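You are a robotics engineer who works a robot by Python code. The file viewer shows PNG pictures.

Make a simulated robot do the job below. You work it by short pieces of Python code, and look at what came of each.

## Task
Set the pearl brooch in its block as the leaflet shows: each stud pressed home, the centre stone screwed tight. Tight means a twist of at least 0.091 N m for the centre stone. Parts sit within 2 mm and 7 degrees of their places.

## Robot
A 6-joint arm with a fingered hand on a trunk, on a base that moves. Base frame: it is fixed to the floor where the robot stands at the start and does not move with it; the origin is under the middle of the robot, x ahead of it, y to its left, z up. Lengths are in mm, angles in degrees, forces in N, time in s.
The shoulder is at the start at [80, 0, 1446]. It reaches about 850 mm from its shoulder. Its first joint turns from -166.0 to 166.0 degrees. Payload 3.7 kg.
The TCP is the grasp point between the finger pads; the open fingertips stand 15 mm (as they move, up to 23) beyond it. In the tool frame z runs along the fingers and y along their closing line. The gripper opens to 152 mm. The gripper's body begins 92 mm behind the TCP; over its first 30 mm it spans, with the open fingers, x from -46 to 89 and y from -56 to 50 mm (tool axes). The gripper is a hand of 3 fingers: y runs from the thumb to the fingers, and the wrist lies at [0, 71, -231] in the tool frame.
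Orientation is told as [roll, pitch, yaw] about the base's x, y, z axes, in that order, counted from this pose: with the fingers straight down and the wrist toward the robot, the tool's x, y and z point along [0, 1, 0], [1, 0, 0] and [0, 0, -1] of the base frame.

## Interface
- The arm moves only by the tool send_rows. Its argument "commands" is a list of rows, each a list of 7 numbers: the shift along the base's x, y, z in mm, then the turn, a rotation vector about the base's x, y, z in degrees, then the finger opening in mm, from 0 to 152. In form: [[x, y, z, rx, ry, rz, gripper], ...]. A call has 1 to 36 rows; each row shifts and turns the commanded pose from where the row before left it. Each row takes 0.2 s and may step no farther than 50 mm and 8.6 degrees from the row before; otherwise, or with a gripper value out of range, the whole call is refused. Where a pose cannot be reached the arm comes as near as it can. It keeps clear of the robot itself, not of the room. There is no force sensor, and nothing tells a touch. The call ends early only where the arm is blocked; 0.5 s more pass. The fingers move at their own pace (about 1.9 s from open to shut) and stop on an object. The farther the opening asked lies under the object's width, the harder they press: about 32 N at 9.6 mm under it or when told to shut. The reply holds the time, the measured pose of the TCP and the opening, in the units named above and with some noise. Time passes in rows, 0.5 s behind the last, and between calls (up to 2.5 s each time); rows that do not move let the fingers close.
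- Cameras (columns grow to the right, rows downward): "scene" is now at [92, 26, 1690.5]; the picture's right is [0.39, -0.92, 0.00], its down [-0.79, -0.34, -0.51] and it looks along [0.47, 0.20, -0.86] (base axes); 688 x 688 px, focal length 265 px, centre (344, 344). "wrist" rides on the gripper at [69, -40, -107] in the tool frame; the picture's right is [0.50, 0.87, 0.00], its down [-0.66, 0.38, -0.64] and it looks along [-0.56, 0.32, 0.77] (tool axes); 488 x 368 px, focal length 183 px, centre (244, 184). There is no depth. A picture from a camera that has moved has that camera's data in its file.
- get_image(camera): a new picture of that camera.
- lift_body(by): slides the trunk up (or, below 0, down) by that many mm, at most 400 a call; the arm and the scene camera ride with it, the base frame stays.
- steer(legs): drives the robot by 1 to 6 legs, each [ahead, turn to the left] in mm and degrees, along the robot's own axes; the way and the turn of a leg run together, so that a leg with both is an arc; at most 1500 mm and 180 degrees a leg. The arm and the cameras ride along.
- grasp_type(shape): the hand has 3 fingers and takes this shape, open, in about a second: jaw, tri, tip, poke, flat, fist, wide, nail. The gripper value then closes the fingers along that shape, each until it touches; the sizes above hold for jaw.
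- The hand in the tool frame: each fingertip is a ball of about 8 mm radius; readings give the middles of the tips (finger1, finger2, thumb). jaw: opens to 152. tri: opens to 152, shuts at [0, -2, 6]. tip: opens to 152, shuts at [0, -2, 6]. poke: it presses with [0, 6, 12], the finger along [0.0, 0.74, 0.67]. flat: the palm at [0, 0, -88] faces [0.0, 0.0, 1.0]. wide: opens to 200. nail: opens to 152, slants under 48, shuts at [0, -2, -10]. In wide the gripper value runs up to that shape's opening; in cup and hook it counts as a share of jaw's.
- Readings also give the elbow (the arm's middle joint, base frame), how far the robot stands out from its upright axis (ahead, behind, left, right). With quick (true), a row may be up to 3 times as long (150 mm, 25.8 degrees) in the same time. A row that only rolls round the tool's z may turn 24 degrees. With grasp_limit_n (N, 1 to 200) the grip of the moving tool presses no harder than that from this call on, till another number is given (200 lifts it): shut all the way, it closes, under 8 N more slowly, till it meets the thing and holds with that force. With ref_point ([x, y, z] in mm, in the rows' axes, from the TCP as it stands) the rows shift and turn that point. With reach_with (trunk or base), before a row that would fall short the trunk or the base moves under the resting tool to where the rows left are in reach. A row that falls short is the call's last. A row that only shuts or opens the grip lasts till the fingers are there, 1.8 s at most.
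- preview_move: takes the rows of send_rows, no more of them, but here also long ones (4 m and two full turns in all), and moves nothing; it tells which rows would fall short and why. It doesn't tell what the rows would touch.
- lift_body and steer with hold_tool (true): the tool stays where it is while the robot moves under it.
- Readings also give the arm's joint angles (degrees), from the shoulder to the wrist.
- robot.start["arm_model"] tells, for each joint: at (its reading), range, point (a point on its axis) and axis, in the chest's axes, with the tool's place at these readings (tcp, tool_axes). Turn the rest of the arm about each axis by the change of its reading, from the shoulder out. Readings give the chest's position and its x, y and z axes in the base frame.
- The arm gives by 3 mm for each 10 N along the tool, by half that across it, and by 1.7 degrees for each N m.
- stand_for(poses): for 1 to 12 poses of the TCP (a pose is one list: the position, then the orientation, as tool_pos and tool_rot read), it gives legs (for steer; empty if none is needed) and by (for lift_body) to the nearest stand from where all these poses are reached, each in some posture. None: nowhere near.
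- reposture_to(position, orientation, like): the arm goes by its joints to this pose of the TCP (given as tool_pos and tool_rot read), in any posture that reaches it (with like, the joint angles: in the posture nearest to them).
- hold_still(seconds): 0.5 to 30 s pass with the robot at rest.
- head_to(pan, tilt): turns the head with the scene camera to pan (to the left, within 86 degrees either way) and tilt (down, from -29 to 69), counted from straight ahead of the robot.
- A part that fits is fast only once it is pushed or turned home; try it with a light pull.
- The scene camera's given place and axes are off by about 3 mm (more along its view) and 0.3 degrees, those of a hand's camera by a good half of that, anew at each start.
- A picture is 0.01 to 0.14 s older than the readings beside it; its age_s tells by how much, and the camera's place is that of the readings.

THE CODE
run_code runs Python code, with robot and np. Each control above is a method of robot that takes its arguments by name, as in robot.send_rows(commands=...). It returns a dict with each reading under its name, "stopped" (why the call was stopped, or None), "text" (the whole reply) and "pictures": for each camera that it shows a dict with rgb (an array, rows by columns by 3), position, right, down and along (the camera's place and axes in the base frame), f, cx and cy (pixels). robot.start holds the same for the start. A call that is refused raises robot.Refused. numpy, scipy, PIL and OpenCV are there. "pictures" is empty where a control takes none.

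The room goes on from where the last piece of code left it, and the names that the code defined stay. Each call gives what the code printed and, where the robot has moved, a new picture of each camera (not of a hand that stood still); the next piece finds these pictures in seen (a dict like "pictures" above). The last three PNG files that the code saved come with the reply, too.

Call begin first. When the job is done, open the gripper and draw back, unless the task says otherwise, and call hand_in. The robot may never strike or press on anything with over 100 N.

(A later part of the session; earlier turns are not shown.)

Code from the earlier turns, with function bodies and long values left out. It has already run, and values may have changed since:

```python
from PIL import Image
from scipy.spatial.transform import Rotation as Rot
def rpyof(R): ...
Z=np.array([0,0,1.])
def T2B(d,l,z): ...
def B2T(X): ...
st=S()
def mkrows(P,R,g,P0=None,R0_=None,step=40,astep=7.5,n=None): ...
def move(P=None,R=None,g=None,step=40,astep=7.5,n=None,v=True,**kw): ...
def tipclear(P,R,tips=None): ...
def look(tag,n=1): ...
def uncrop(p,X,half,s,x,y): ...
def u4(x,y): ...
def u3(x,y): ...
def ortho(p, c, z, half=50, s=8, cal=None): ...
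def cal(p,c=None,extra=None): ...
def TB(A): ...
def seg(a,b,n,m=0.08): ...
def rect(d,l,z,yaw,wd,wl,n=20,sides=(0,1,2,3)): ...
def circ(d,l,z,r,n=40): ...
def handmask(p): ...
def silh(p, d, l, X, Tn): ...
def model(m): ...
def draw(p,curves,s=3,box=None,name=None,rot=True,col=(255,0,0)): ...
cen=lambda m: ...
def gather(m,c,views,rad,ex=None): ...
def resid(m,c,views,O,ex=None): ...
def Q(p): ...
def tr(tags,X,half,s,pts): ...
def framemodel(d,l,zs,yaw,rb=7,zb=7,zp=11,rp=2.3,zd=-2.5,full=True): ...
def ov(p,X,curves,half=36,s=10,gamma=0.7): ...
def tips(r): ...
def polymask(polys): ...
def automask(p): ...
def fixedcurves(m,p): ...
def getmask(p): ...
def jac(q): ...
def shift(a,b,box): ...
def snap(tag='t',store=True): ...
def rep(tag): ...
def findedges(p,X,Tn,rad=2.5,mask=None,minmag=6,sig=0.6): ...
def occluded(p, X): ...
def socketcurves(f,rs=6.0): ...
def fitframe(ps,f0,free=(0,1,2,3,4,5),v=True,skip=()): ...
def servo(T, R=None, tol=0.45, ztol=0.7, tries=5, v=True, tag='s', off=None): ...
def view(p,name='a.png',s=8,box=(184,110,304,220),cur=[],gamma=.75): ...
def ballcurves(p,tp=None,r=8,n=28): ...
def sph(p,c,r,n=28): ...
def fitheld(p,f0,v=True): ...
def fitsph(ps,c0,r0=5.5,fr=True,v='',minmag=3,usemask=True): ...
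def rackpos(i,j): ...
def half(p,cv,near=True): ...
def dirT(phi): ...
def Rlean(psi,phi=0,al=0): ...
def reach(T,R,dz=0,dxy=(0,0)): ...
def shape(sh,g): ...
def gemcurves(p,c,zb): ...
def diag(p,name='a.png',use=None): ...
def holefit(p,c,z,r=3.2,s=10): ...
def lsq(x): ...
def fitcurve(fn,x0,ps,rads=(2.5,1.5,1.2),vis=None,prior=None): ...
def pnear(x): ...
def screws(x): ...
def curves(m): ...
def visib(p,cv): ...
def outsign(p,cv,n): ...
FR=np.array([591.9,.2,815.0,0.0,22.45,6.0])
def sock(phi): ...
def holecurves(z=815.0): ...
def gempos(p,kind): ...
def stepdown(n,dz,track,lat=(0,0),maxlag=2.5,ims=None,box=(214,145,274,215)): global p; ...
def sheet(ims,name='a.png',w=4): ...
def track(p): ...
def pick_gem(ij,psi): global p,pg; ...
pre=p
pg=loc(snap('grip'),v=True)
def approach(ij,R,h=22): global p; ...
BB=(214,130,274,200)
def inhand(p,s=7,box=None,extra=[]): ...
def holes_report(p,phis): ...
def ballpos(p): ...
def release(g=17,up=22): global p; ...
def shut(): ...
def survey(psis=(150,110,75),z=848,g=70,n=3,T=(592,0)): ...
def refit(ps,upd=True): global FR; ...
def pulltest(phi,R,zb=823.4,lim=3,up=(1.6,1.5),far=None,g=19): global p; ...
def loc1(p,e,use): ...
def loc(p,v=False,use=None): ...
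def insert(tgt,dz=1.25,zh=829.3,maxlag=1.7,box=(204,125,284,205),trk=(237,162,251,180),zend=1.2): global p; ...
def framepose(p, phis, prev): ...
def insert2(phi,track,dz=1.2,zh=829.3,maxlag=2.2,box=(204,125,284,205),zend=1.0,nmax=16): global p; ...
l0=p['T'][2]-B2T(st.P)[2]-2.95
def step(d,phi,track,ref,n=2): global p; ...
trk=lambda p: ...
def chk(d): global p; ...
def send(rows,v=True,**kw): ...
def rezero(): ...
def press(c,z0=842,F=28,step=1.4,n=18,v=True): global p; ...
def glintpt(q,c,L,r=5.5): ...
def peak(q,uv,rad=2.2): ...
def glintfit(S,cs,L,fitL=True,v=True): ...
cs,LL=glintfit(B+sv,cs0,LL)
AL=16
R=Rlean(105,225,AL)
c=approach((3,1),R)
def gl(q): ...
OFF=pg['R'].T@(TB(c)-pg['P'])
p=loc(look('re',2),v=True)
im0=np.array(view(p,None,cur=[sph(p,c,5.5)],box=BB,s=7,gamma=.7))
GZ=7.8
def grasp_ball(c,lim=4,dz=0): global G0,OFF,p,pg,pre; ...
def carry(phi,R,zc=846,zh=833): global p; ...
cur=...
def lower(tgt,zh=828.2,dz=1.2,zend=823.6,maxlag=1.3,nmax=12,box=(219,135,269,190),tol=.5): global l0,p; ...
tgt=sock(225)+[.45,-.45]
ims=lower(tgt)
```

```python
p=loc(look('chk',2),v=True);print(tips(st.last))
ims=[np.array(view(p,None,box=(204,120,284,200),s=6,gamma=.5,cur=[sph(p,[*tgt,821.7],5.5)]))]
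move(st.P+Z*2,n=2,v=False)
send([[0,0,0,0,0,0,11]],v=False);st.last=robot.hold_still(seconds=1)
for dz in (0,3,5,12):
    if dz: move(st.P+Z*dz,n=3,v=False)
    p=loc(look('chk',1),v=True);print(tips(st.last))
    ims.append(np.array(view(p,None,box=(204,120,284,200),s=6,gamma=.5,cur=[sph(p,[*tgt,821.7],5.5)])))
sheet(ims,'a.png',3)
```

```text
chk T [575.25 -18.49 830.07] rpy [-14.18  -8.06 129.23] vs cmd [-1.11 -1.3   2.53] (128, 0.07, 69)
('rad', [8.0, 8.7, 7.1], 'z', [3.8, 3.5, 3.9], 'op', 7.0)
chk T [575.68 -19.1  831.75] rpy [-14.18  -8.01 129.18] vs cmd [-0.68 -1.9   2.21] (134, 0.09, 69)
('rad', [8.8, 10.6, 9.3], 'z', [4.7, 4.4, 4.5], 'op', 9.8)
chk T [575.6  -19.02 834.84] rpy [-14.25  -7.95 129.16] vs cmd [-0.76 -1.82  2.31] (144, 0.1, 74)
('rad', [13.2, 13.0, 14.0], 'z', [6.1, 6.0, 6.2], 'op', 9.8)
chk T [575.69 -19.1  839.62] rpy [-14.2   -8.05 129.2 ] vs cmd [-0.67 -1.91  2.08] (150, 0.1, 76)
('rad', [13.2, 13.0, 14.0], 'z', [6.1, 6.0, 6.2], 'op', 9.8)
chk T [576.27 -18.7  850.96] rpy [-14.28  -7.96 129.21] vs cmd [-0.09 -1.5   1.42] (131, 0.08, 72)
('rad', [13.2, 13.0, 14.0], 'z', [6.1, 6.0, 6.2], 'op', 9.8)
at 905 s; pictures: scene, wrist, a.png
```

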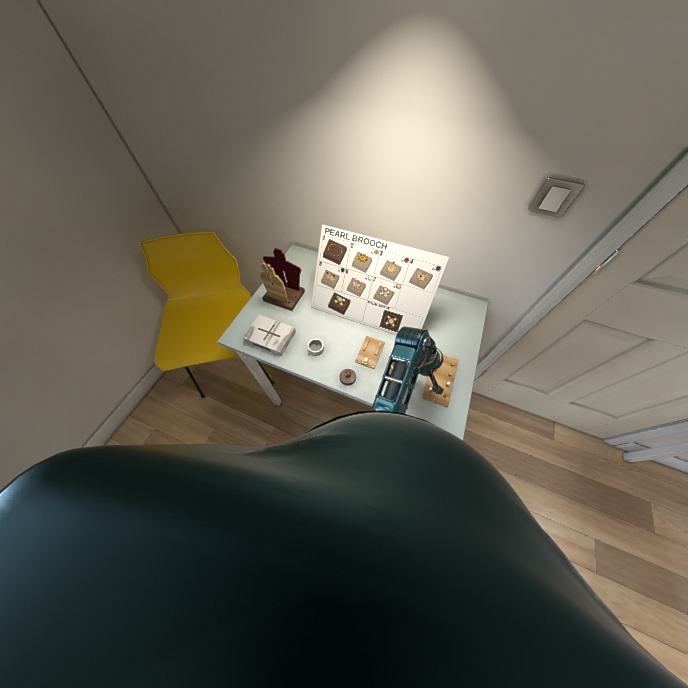

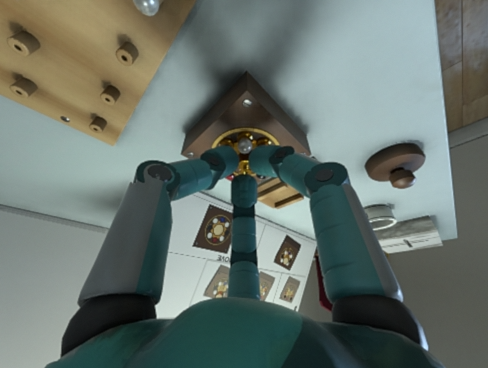

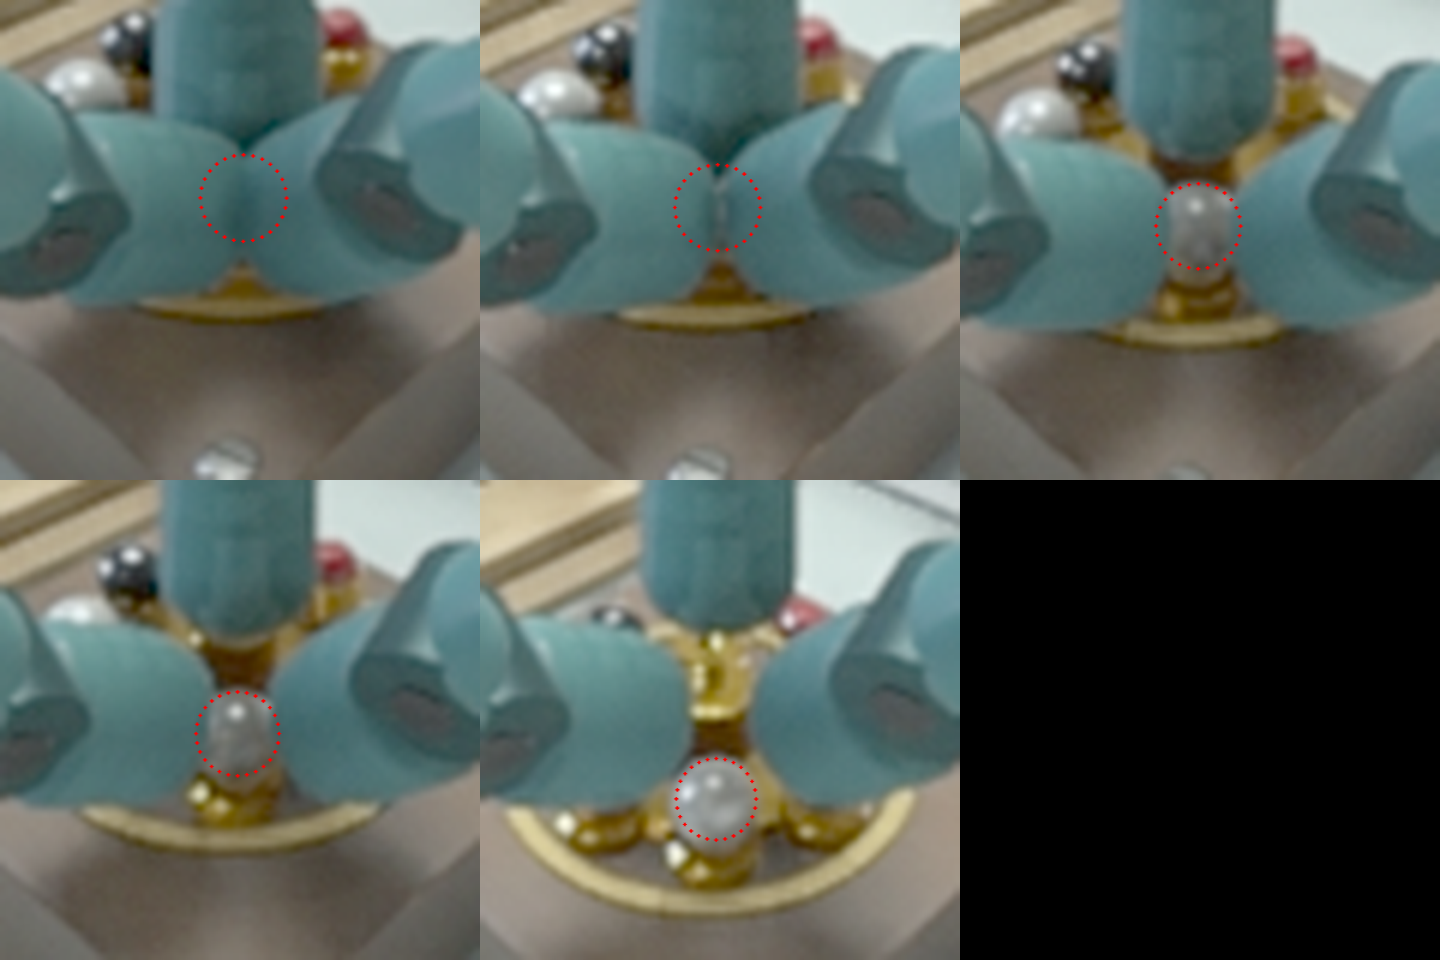

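```python
DONE=[0,180,90,270,135,225]
move(T2B(tgt[0]+1.5,tgt[1]+2,858),Rlean(105),v=False);shut();print(tips(st.last))
lg=press(tgt,842,F=28)
move(st.P+Z*6,v=False)
ps=survey(psis=(150,110,80),z=850)
refit(ps)
def report(ps,angs):
    for a in angs: 
        x=fitsph(ps,[*sock(a),821.6],5.5,fr=True,v=str(a));print('   off',(x[:2]-sock(a)).round(2))
    glintfit(ps,[[*sock(a),821.7] for a in angs],LL,False)
    ims=[ov(q,[592,0,817],[circ(*sock(a),815,2,10) for a in range(0,360,45) if a not in DONE]+gemcurves(q,sock(180),815)[1:]+gemcurves(q,sock(0),815)[1:]+[sph(q,[*sock(a),821.5],5.5) for a in angs],half=44,s=7) for q in ps]
    sheet(ims,'a.png',3)
report(ps,(90,270,135,225))
```

```text
('rad', [5.3, 6.0, 5.7], 'z', [5.2, 5.9, 5.7], 'op', 0.0)
start [577.3 -16.5 843.8] lag0 2.1
   [576.53 -16.78 842.04] F -0.6 ([5.3, 6.0, 5.7], 'z', [5.2, 5.9, 5.7], 'op', 0.0) (131, 0.08, 77)
   [577.03 -16.48 840.94] F 0.0 ([5.3, 6.0, 5.7], 'z', [5.2, 5.9, 5.7], 'op', 0.0) (130, 0.06, 74)
   [576.62 -15.5  839.27] F -0.9 ([5.3, 6.0, 5.7], 'z', [5.2, 5.9, 5.7], 'op', 0.0) (131, 0.07, 78)
   [577.02 -16.57 838.43] F 1.0 ([6.1, 6.0, 5.7], 'z', [5.8, 5.9, 5.7], 'op', 0.0) (131, 0.07, 78)
   [577.02 -16.32 837.55] F 2.7 ([5.9, 6.4, 5.7], 'z', [6.2, 6.3, 5.7], 'op', 0.0) (133, 0.05, 79)
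   [576.62 -16.63 837.11] F 5.9 ([7.3, 7.8, 7.5], 'z', [7.4, 6.6, 6.9], 'op', 0.0) (136, 0.07, 81)
   [576.89 -16.64 836.82] F 9.6 ([8.2, 7.8, 7.5], 'z', [6.7, 6.6, 6.9], 'op', 0.0) (136, 0.07, 80)
   [576.86 -16.68 836.45] F 13.1 ([8.2, 7.8, 7.5], 'z', [6.7, 6.6, 6.9], 'op', 0.0) (134, 0.06, 81)
   [577.14 -16.67 836.08] F 16.5 ([8.2, 7.8, 7.5], 'z', [6.7, 7.3, 6.9], 'op', 0.0) (135, 0.06, 82)
   [577.24 -16.68 835.94] F 20.7 ([8.2, 7.8, 7.5], 'z', [6.7, 7.3, 6.9], 'op', 0.0) (134, 0.06, 81)
   [577.36 -16.68 835.74] F 24.7 ([8.2, 7.8, 7.5], 'z', [6.7, 7.3, 6.9], 'op', 0.0) (135, 0.06, 83)
   [577.41 -16.75 835.58] F 28.8 ([8.2, 7.8, 7.5], 'z', [6.7, 7.3, 6.9], 'op', 0.0) (133, 0.07, 81)
   held [577.39 -16.77 835.64] F 28.8
frame [592.6   -0.37 815.05   2.35  22.6    6.05] 90 0.17
  holes [(45, [-0.62, 0.18]), (315, [0.03, 0.02]), (315, [0.18, 0.26]), (45, [-0.76, 0.45]), (315, [0.0, -0.01])]
  frame [592.37  -0.27   2.27]
90 [591.36  22.25 821.54   5.43] 77 0.15
   off [-0.12  0.09]
270 [592.96 -22.56 820.88   5.53] 69 0.12
   off [-0.31  0.14]
135 [575.87  15.31 821.61   5.87] 74 0.13
   off [-0.01  0.35]
225 [576.59 -17.07 822.79   5.7 ] 75 0.14
   off [-0.55 -0.31]
[[591.8, 22.2, 821.85], [593.3, -22.56, 821.86], [576.19, 15.25, 822.0], [577.3, -16.47, 821.74]] L [0.085 0.187 0.979] 12 0.11
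at 931 s; pictures: scene, wrist, a.png
```

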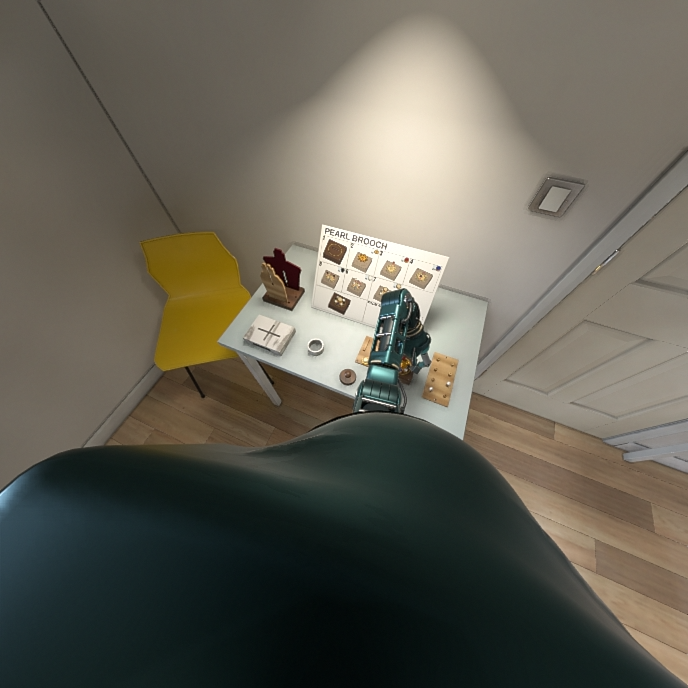

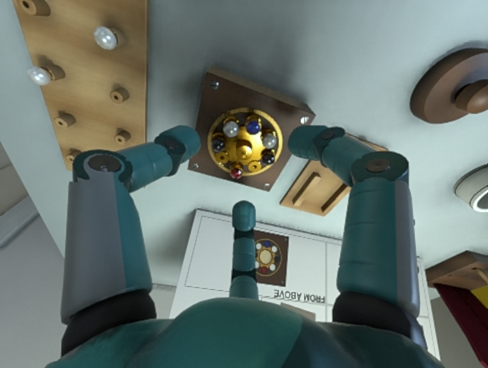

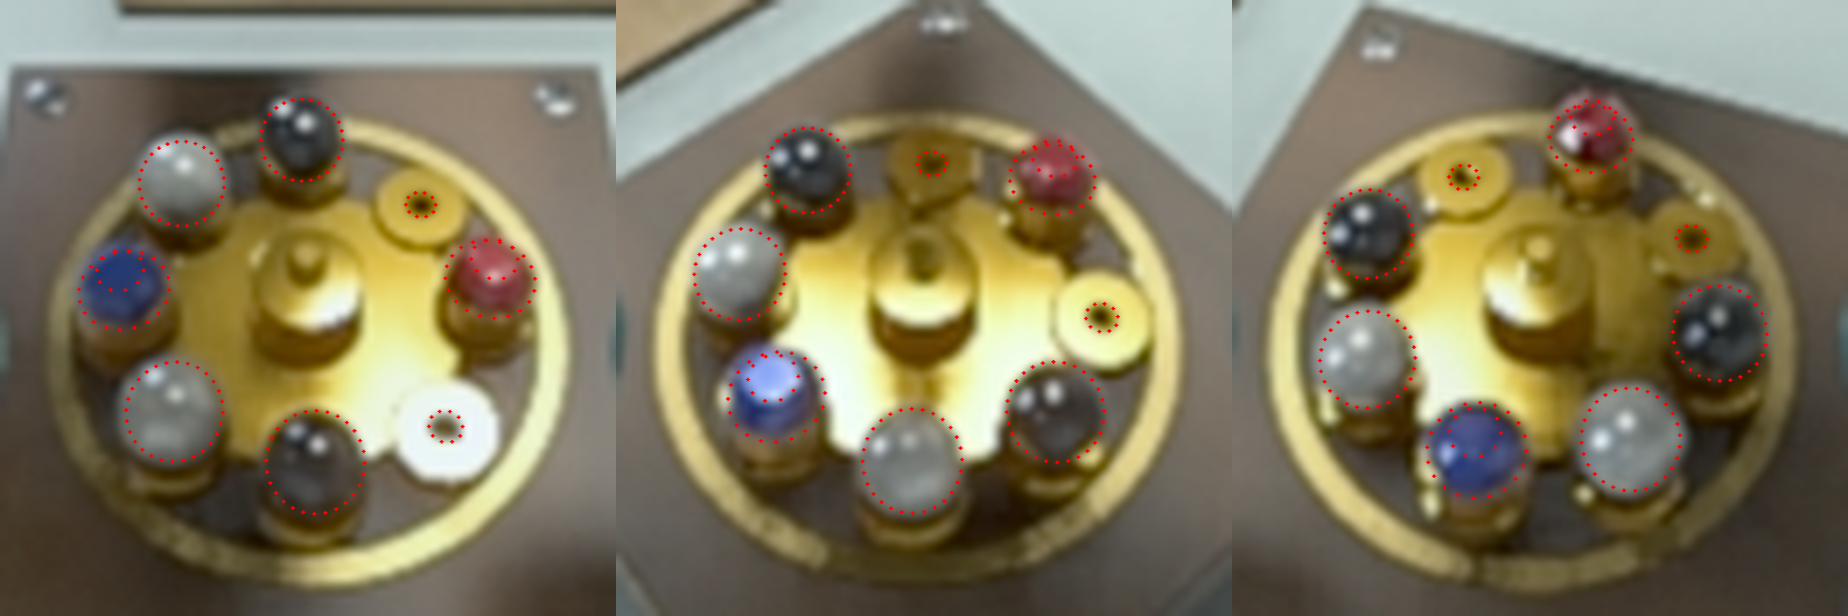

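```python
def chkreach(T,R):
    q,e=reach(T,R);kn=np.array([[70*np.cos(a),70*np.sin(a),z] for a in np.radians([30,150,270]) for z in (-45,-100)]+[[69,-40,-107],[89,0,-120]])
    return q,e,'leaflet',tipclear(TB(T),R,kn)[0].min()
for psi,phi in ((165,45),(160,45),(75,315),(80,315)):
    R=Rlean(psi,phi,AL);print(psi,phi)
    for nm,T in (('sock',np.r_[sock(phi),830]),('sock hi',np.r_[sock(phi),858]),('11',np.r_[rackpos(1,1),814]),('11hi',np.r_[rackpos(1,1),858]),('00',np.r_[rackpos(0,0),814]),('00hi',np.r_[rackpos(0,0),858])):
        print('  ',nm,*chkreach(T,R))
```

```text
165 45
   sock [ -10.   26.    0.   71.  -25.  -73. -157.] 0.0 leaflet 63.0
   sock hi [ -10.   26.    0.   77.  -24.  -78. -160.] 0.0 leaflet 77.0
   11 [  10.   25.    0.   67.  -20.  -62. -172.] 25.4 leaflet 70.0
   11hi [ 15.  23.   0.  82.  -9. -73. 172.] 22.1 leaflet 92.0
   00 [   6.   15.    0.   84.  -19.  -69. -172.] 11.3 leaflet 104.0
   00hi [   4.   16.    0.   91.  -20.  -77. -172.] 22.9 leaflet 126.0
160 45
   sock [ -11.   26.    0.   70.  -28.  -74. -152.] 0.0 leaflet 65.0
   sock hi [ -11.   26.    0.   76.  -28.  -79. -154.] 0.0 leaflet 79.0
   11 [  11.   24.    0.   70.  -19.  -63. -172.] 4.6 leaflet 72.0
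   11hi [  10.   24.    0.   78.  -20.  -71. -172.] 16.5 leaflet 94.0
   00 [   6.   15.    0.   84.  -20.  -70. -169.] 0.0 leaflet 106.0
   00hi [   6.   16.    0.   93.  -20.  -78. -172.] 2.1 leaflet 128.0
75 315
   sock [ -1.  48.   0.  29. -28. -98. -78.] 0.0 leaflet 62.0
   sock hi [  -1.   45.    0.   42.  -29. -107.  -83.] 0.0 leaflet 76.0
   11 [ 15.  53.   0.  13. -32. -81. -86.] 3.4 leaflet 70.0
   11hi [ 15.  45.   0.  41. -32. -98. -96.] 0.0 leaflet 92.0
   00 [  11.   33.    0.   55.  -32. -102.  -93.] 0.0 leaflet 104.0
   00hi [  11.   32.    0.   66.  -33. -110.  -99.] 0.0 leaflet 126.0
80 315
   sock [ -1.  45.   0.  36. -28. -98. -83.] 0.0 leaflet 64.0
   sock hi [  -1.   43.    0.   47.  -29. -105.  -88.] 0.0 leaflet 78.0
   11 [ 15.  50.   0.  22. -32. -82. -92.] 0.0 leaflet 72.0
   11hi [  15.   43.    0.   45.  -32.  -97. -101.] 0.0 leaflet 94.0
   00 [  11.   32.    0.   58.  -32. -100.  -98.] 0.0 leaflet 106.0
   00hi [  11.   31.    0.   68.  -33. -108. -103.] 0.0 leaflet 128.0
at 931 s; pictures: none, as the robot has not moved
```

```python
R0=Rlean(134,14,AL);R=Rlean(164,44,AL)
print(chkreach(np.r_[rackpos(1,1),814],R0),chkreach(np.r_[rackpos(1,1),860],R0))
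move(T2B(595,0,870),v=False)
send([[0,0,0,0,0,0,20]],v=False,grasp_limit_n=200);st.last=robot.hold_still(seconds=1.5)
move(T2B(597,-150,868),R0,v=False)
c=approach((1,1),R0)
off=np.array([0,0,GZ]);move(st.P-Z*(B2T(p['P']+p['R']@off)[2]-c[2]-3),n=5,v=False)
p=loc(look('pre',2),v=True);print(B2T(p['P']+p['R']@off)-c,tips(st.last))
view(p,'a.png',cur=[sph(p,c,5.5)],box=(204,130,284,210),s=8,gamma=.7)
```

```text
(array([  11.,   31.,    0.,   59.,  -29.,  -70., -145.]), np.float64(0.0), 'leaflet', np.float64(84.0)) (array([  11.,   30.,    0.,   70.,  -28.,  -80., -150.]), np.float64(0.0), 'leaflet', np.float64(108.0))
pre T [ 595.48 -159.2   818.49] rpy [ 0.14 -0.19 -0.09] vs cmd [-1.26 -3.07  1.99] (132, 0.09, 75)
[ 0.56971819 -1.05488393  4.3835007 ] ('rad', [19.1, 17.4, 17.9], 'z', [6.7, 5.5, 5.5], 'op', 21.1)
at 941 s; pictures: scene, wrist, a.png
```

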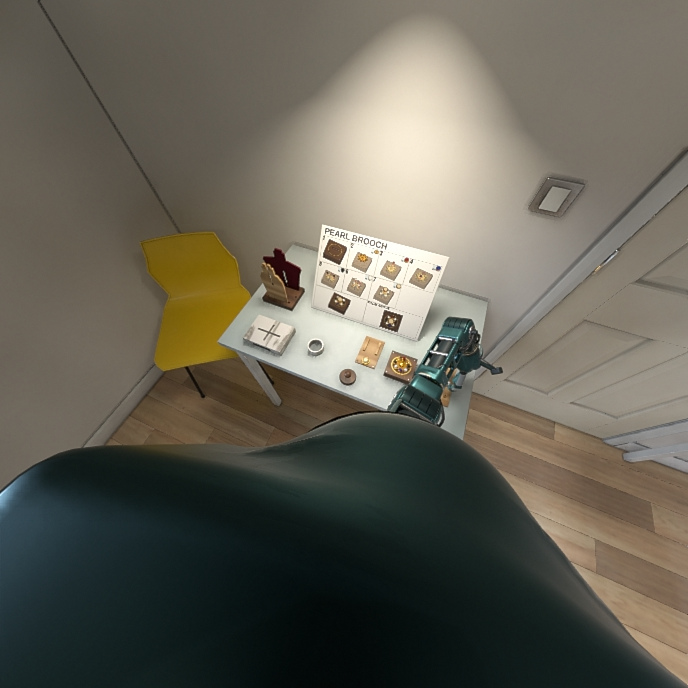

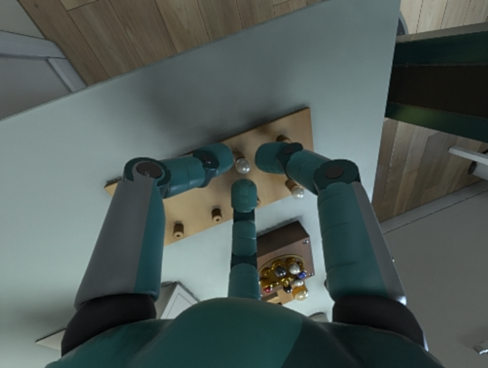

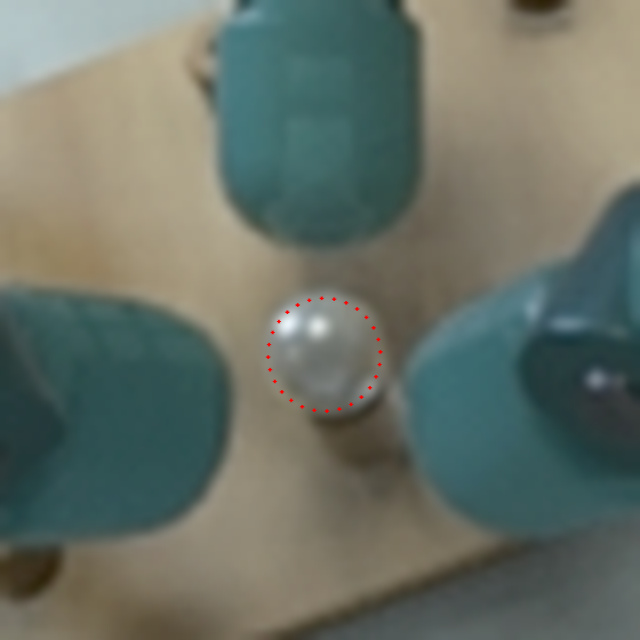

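```python
Rp=R0.copy();R0=np.array([[0,1,0],[1,0,0],[0,0,-1.]])
R=Rlean(164,44,AL)
print(np.abs(Rlean(134,14,AL)-Rp).max(),rpyof(st.R).round(1),st.last['tool_rot'],Rot.from_matrix(R@st.R.T).as_rotvec(degrees=True).round(2))
print(chkreach(np.r_[sock(45),830],R),chkreach(np.r_[sock(45),858],R))
p=loc(snap('pre'),v=True)
```

```text
0.0 [ 13.9  -7.9 156. ] [13.7, -7.8, 155.9] [-0.  0. 30.]
(array([ -10.,   26.,    0.,   71.,  -25.,  -73., -156.]), np.float64(0.0), 'leaflet', np.float64(63.0)) (array([ -10.,   26.,    0.,   77.,  -25.,  -79., -159.]), np.float64(0.0), 'leaflet', np.float64(77.0))
pre T [ 595.42 -159.22  818.47] rpy [ 13.74  -7.82 155.97] vs cmd [-1.32 -3.08  1.97] (131, 0.1, 76)
at 941 s; pictures: none, as the robot has not moved
```

```python
FR[[0,1,3]]=[592.35,-0.22,2.3]
GZ=7.6
ims=grasp_ball(c,lim=4)
assert 6.8<OFF[2]<8.3
carry(45,R);sheet(ims,'a.png',2)
```

```text
pre [ 592.41 -158.69  806.73] [ 592.85 -158.66  806.6 ]
grip T [ 594.53 -158.18  813.98] rpy [ 13.65  -7.8  155.9 ] vs cmd [-1.16 -3.12  2.28] (122, 0.08, 71)
[-0.23 -0.21  7.58] [0.3  0.58] ('rad', [11.3, 11.7, 10.9], 'z', [5.3, 5.9, 4.9], 'op', 10.1)
lifted ('rad', [11.4, 11.7, 10.9], 'z', [4.4, 5.9, 4.9], 'op', 9.7) (array([0.31, 0.59]), np.float64(0.5))
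over T [609.55  16.16 853.36] rpy [  13.62   -8.13 -173.9 ] vs cmd [-0.77 -3.42  2.49] (120, 0.12, 71)
('rad', [11.5, 11.7, 12.5], 'z', [5.6, 5.9, 5.9], 'op', 7.9) (array([-2.31,  0.22]), np.float64(0.04))
over T [609.55  16.88 839.96] rpy [  13.91   -7.84 -174.11] vs cmd [-0.04 -4.06  2.07] (117, 0.1, 69)
[ 0.74570632 -0.68493748 10.88540205] ('rad', [11.5, 11.7, 11.3], 'z', [5.6, 5.9, 5.7], 'op', 8.2) (array([-2.27,  0.43]), np.float64(0.03)) 951.0
at 951 s; pictures: scene, wrist, b.png, a.png
```

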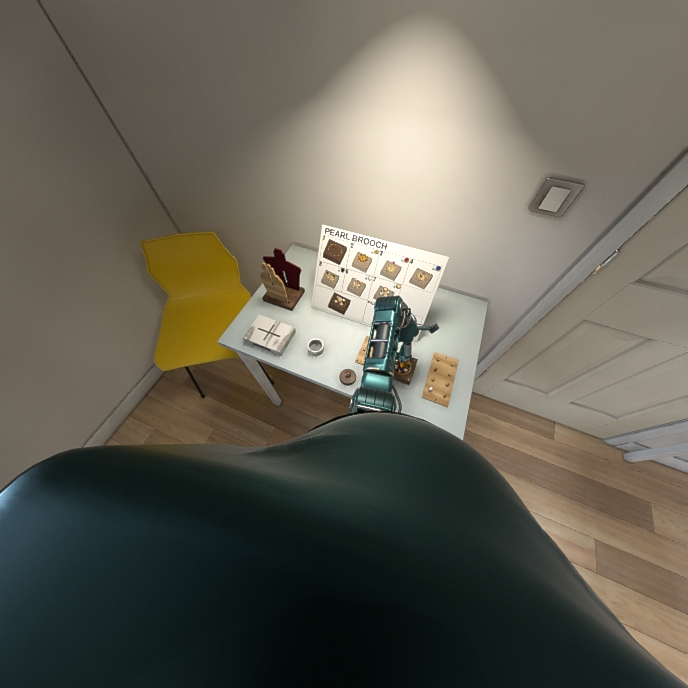

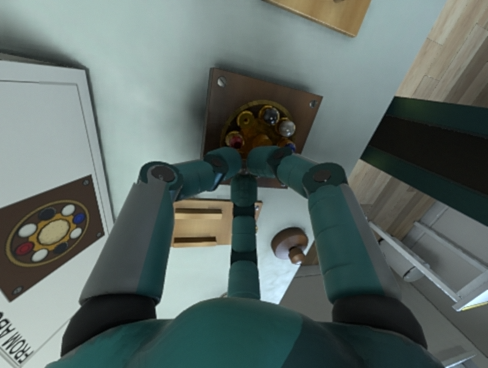

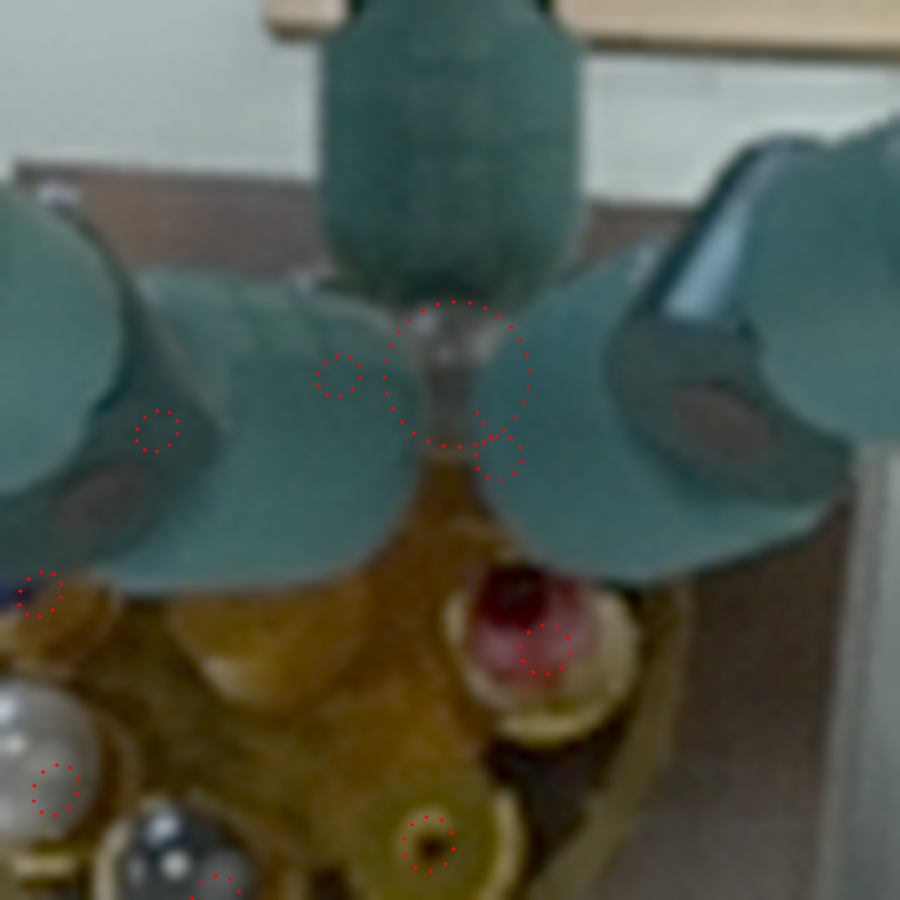

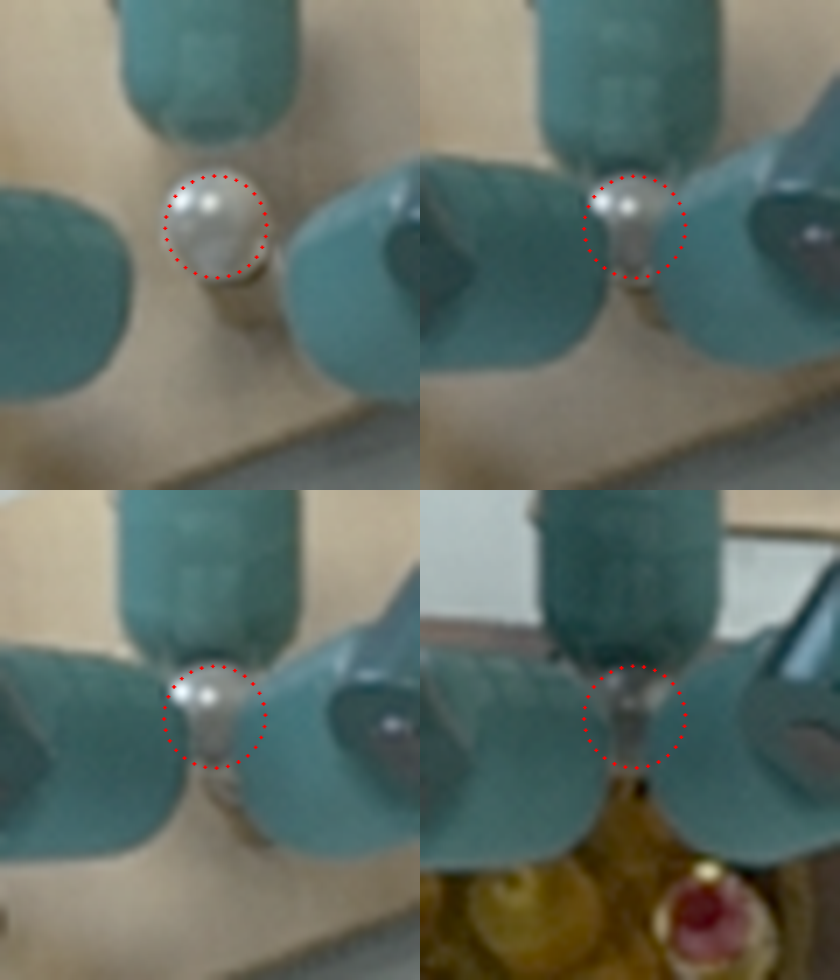

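```python
tgt=sock(45)
ims=lower(tgt,zend=824.5,box=(214,125,274,190));sheet(ims,'a.png',4)
```

```text
952.1 [-1.76  0.39] 828.85 lag 0.33 [-2.28  0.38] [11.5, 11.7, 11.3] 8.1 (124, 0.09, 66)
952.8 [ 0.42 -0.24] 826.79 lag -0.53 [-2.28  0.36] [11.5, 11.7, 11.3] 8.1 (122, 0.12, 72)
953.5 [ 0.23 -0.33] 826.01 lag -0.12 [-2.28  0.37] [11.5, 11.7, 11.3] 8.1 (132, 0.09, 68)
954.2 [0.24 0.69] 824.7 lag -0.23 [-1.71  0.82] [9.8, 9.2, 9.5] 7.8 (117, 0.12, 66)
954.6 [0.3 0.6] 824.6 lag 0.87 [-1.61  0.88] [8.7, 8.7, 9.5] 7.4 (123, 0.11, 67)
955.1 [0.56 1.07] 824.42 lag 1.89 [-1.66  1.06] [8.7, 8.2, 9.5] 6.7 (119, 0.13, 67)
at 955 s; pictures: scene, wrist, a.png
```

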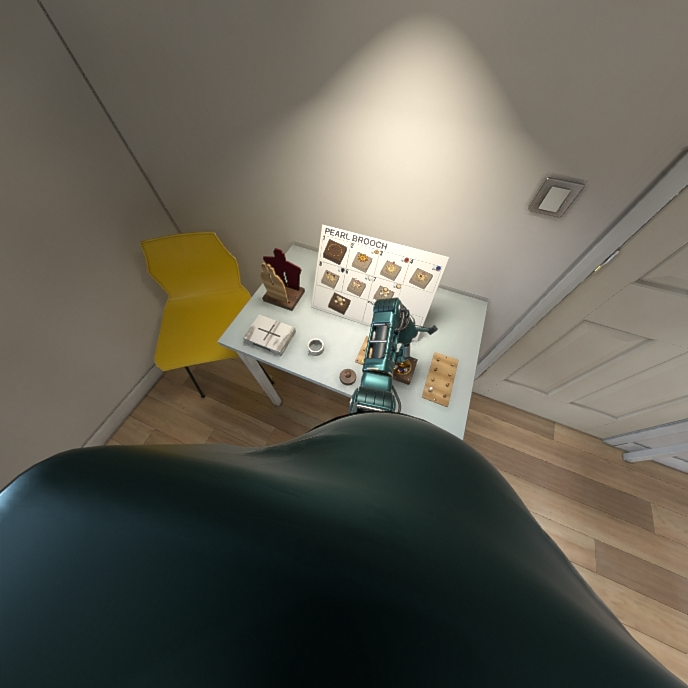

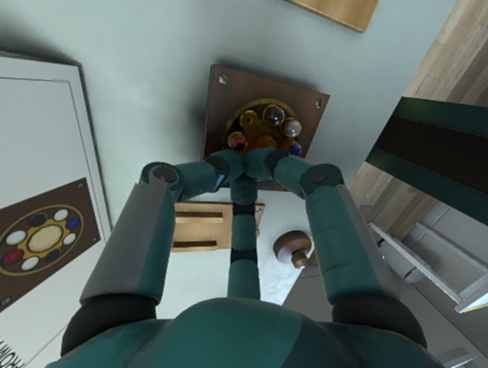

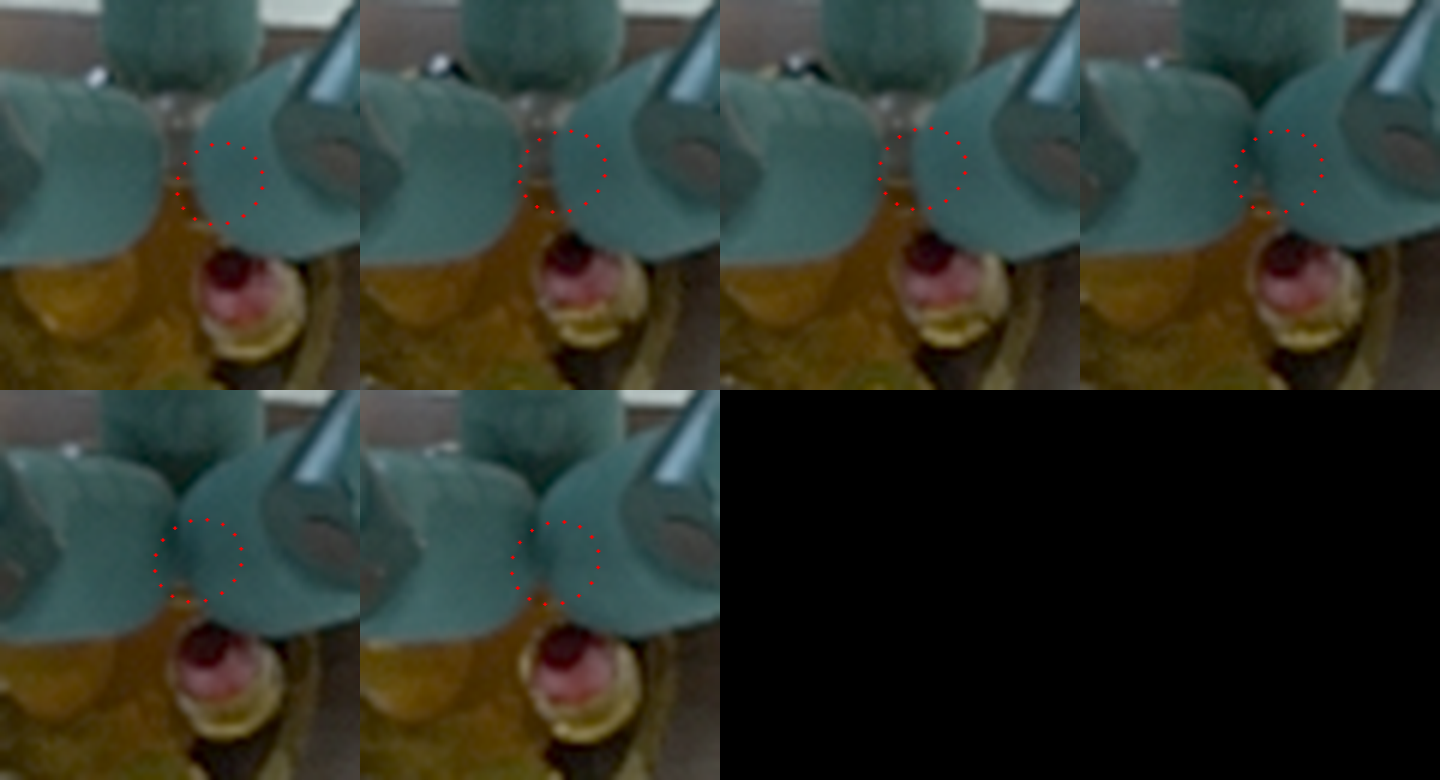

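```python
def letgo(tgt):
    global p
    ims=[]
    move(st.P+Z*2.5,n=2,v=False)
    send([[0,0,0,0,0,0,11]],v=False);st.last=robot.hold_still(seconds=1)
    for dz in (0,3,5,14):
        if dz: move(st.P+Z*dz,n=3,v=False)
        p=loc(look('chk',1),v=True);print(tips(st.last))
        ims.append(np.array(view(p,None,box=(204,120,284,200),s=6,gamma=.5,cur=[sph(p,[*tgt,821.7],5.5)])))
    sheet(ims,'a.png',2)
letgo(tgt)
```

```text
chk T [609.71  17.92 831.99] rpy [  13.87   -7.79 -174.07] vs cmd [-0.47 -3.39  1.97] (131, 0.14, 63)
('rad', [10.5, 9.6, 11.8], 'z', [5.2, 4.7, 5.2], 'op', 11.1)
chk T [609.79  18.13 835.2 ] rpy [  13.92   -7.83 -174.03] vs cmd [-0.4  -3.18  2.18] (120, 0.1, 69)
('rad', [13.4, 14.0, 13.3], 'z', [6.6, 5.5, 5.7], 'op', 11.7)
chk T [608.86  17.89 839.86] rpy [  13.9    -7.92 -174.07] vs cmd [-1.32 -3.42  1.84] (121, 0.13, 69)
('rad', [13.4, 14.0, 13.3], 'z', [6.6, 5.5, 5.7], 'op', 11.9)
chk T [608.73  17.87 853.48] rpy [  13.97   -7.81 -174.1 ] vs cmd [-1.45 -3.44  1.46] (115, 0.1, 71)
('rad', [13.4, 14.0, 13.3], 'z', [6.6, 5.5, 5.7], 'op', 11.9)
at 962 s; pictures: scene, wrist, a.png
```

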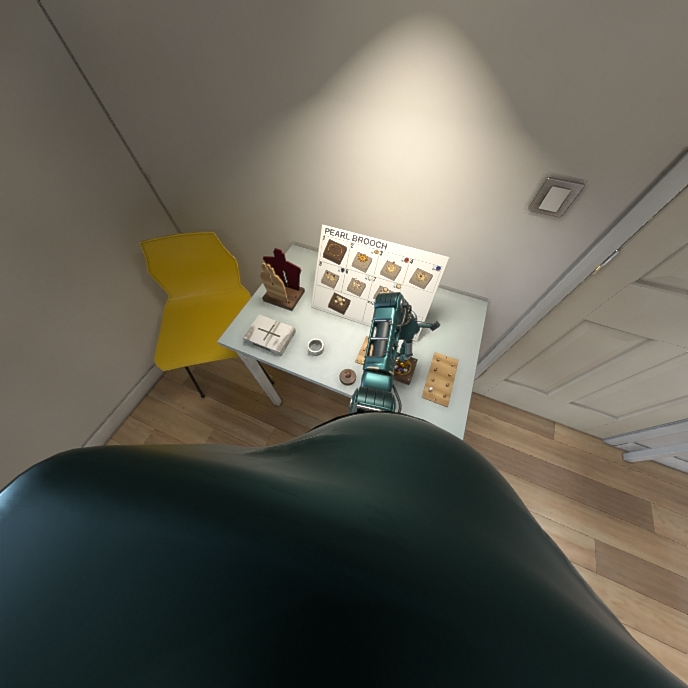

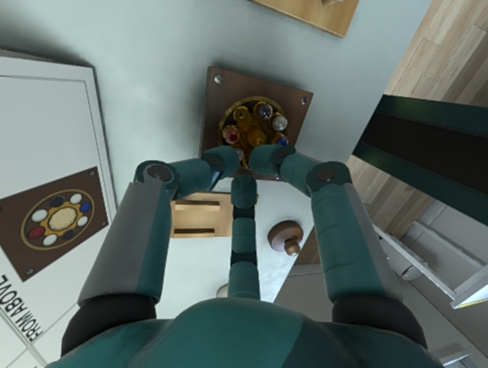

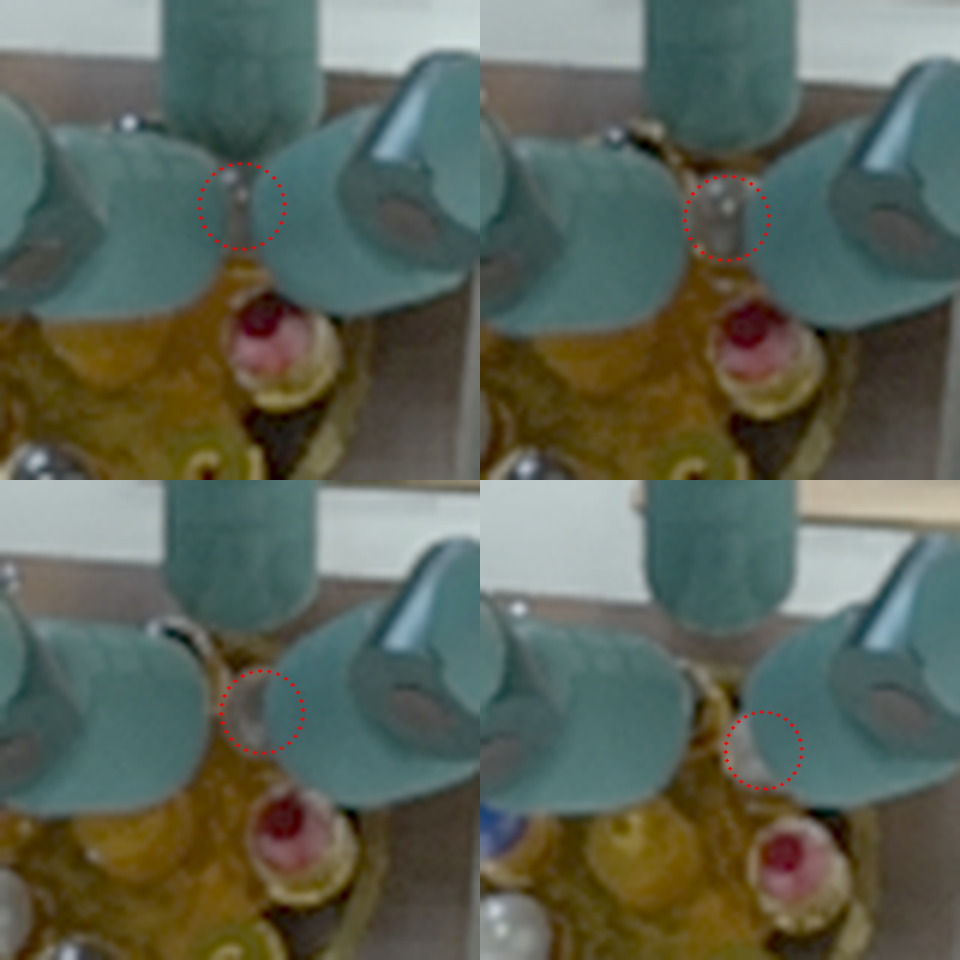

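```python
DONE=[0,180,90,270,135,225,45]
move(T2B(600,10,862),Rlean(160),v=False)
ps=survey(psis=(80,110,150),z=850)
report(ps,(90,270,135,225,45))
```

```text
90 [591.88  22.39 821.59   5.4 ] 75 0.14
   off [0.43 0.18]
270 [592.77 -22.57 820.8    5.62] 67 0.09
   off [-0.48  0.08]
135 [576.1   15.58 821.18   6.09] 69 0.17
   off [0.25 0.58]
225 [576.55 -16.87 822.94   5.63] 65 0.08
   off [-0.58 -0.15]
45 [608.29  16.01 821.98   5.72] 68 0.13
   off [ 0.72 -0.27]
[[592.35, 22.59, 821.54], [593.45, -22.25, 821.68], [576.53, 15.45, 821.92], [577.1, -16.25, 821.92], [608.41, 16.35, 821.61]] L [0.085 0.187 0.979] 15 0.1
at 975 s; pictures: scene, wrist, a.png
```

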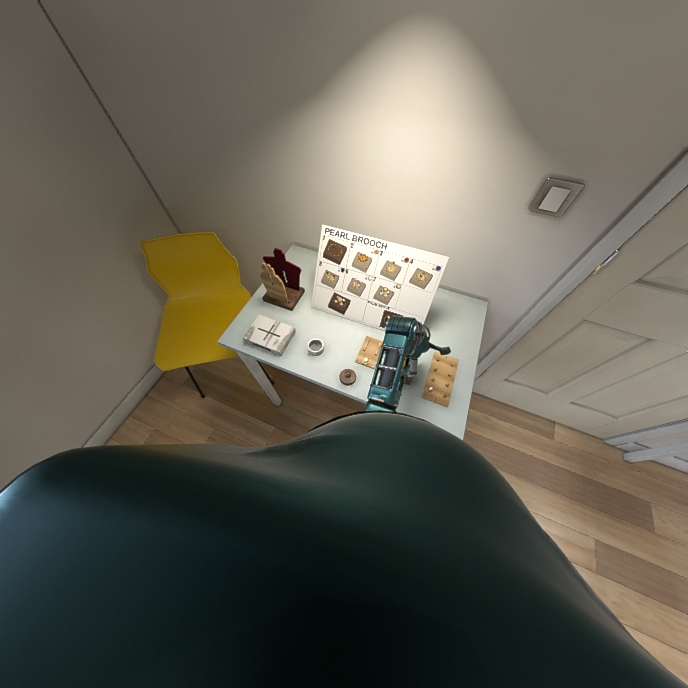

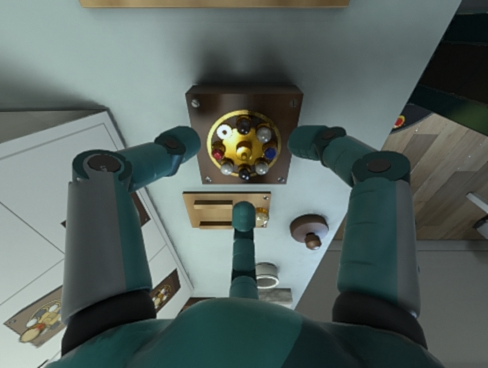

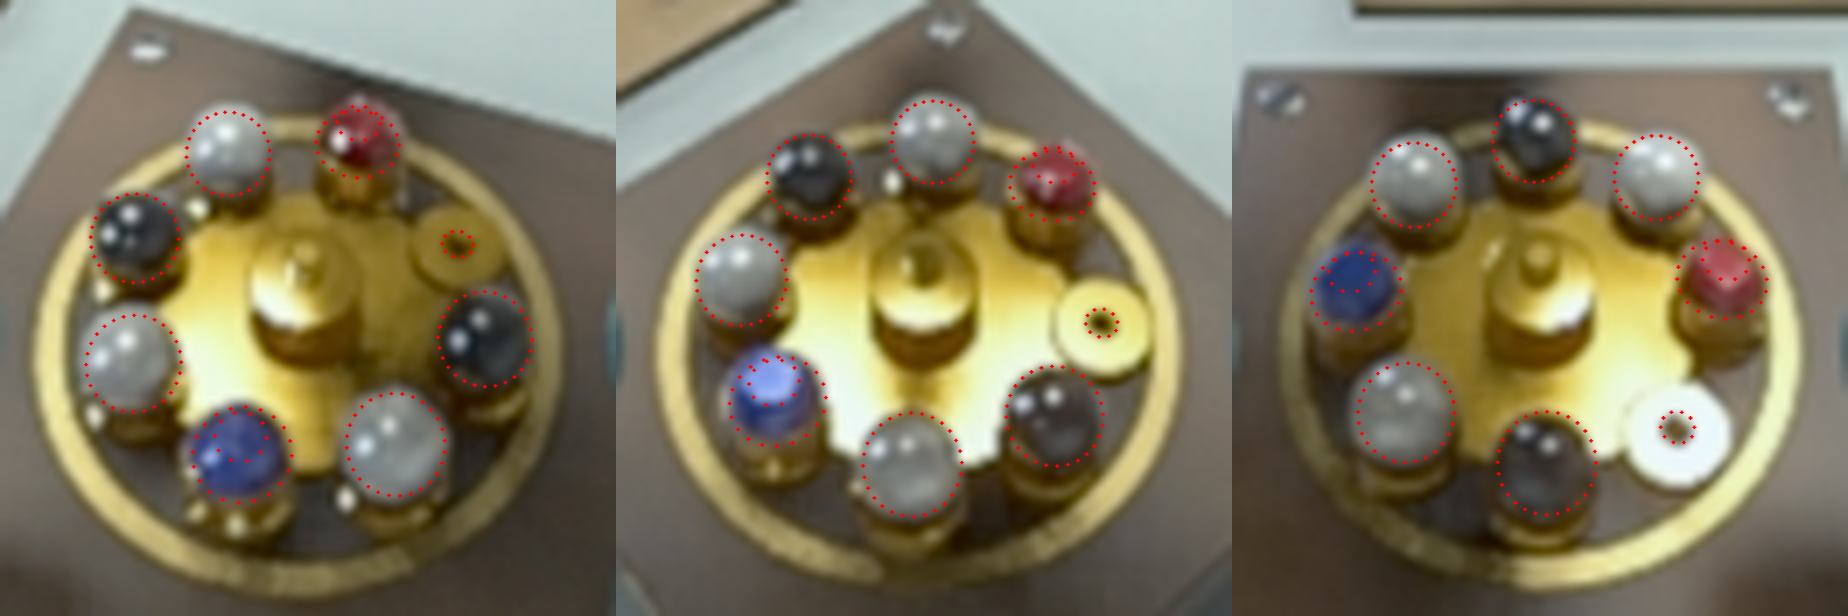

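```python
tgt=np.array([608.3,16.15])
move(T2B(tgt[0]+1.5,tgt[1]+2,858),Rlean(163),v=False);shut();print(tips(st.last))
lg=press(tgt,842,F=28)
move(st.P+Z*6,v=False);move(T2B(596,4,858),v=False)
ps=survey(psis=(150,110,80),z=850)
refit(ps)
report(ps,(90,270,135,225,45))
```

```text
('rad', [6.7, 7.1, 4.8], 'z', [5.9, 6.6, 6.5], 'op', 0.0)
start [608.4  16.2 843.9] lag0 2.2
   [608.36  16.21 842.11] F -0.7 ([6.7, 7.1, 4.8], 'z', [5.9, 6.6, 6.5], 'op', 0.0) (129, 0.11, 77)
   [608.43  16.28 841.1 ] F 0.0 ([6.7, 7.1, 4.8], 'z', [5.9, 6.6, 6.5], 'op', 0.0) (126, 0.08, 78)
   [608.5   16.26 838.91] F -2.6 ([6.7, 7.1, 4.8], 'z', [5.9, 6.6, 6.5], 'op', 0.0) (127, 0.09, 78)
   [608.55  16.24 838.12] F -0.6 ([6.7, 7.1, 4.8], 'z', [5.9, 6.6, 6.5], 'op', 0.0) (125, 0.1, 79)
   [609.24  16.5  837.66] F 2.5 ([6.6, 7.4, 5.9], 'z', [6.2, 6.1, 7.2], 'op', 0.0) (125, 0.11, 77)
   [609.27  16.46 837.53] F 6.8 ([8.8, 8.6, 5.9], 'z', [5.9, 6.4, 7.2], 'op', 0.0) (126, 0.09, 76)
   [609.49  16.46 837.14] F 10.1 ([8.8, 8.6, 5.9], 'z', [5.9, 6.4, 7.2], 'op', 0.0) (130, 0.11, 77)
   [609.55  16.39 836.92] F 14.1 ([8.8, 8.6, 5.9], 'z', [5.9, 6.4, 7.2], 'op', 0.0) (129, 0.09, 78)
   [609.55  16.43 836.64] F 17.8 ([8.8, 8.6, 5.9], 'z', [5.9, 6.4, 7.2], 'op', 0.0) (124, 0.1, 77)
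   [609.59  16.38 836.43] F 21.7 ([8.8, 8.6, 5.9], 'z', [5.9, 6.4, 7.2], 'op', 0.0) (127, 0.1, 77)
   [609.67  16.3  836.28] F 25.9 ([8.8, 8.6, 5.9], 'z', [5.9, 6.4, 7.2], 'op', 0.0) (127, 0.1, 77)
   [609.86  16.2  836.03] F 29.8 ([8.8, 8.6, 5.9], 'z', [5.9, 6.4, 7.2], 'op', 0.0) (126, 0.09, 77)
   held [609.89  16.15 835.96] F 29.8
frame [593.37   0.89 815.05  -1.5   22.6    6.05] 49 0.25
  holes [(315, [-0.58, 0.17]), (315, [-0.49, 0.32]), (315, [-0.73, 0.14])]
  frame [592.91   1.06  -1.68]
90 [591.44  22.83 821.29   5.39] 79 0.14
   off [-2.13 -0.67]
270 [592.47 -22.34 821.33   5.55] 69 0.1
   off [ 0.22 -0.96]
135 [575.62  15.72 821.94   5.75] 68 0.12
   off [-1.89 -1.68]
225 [576.42 -16.43 821.79   5.89] 65 0.16
   off [-0.16 -2.09]
45 [607.75  16.48 822.72   5.29] 73 0.11
   off [-1.49  0.01]
[[591.69, 22.99, 821.64], [592.88, -22.09, 821.69], [576.01, 15.81, 821.65], [574.91, -16.42, 826.32], [607.67, 16.58, 821.97]] L [0.085 0.187 0.979] 14 0.16
at 1002 s; pictures: scene, wrist, a.png
```

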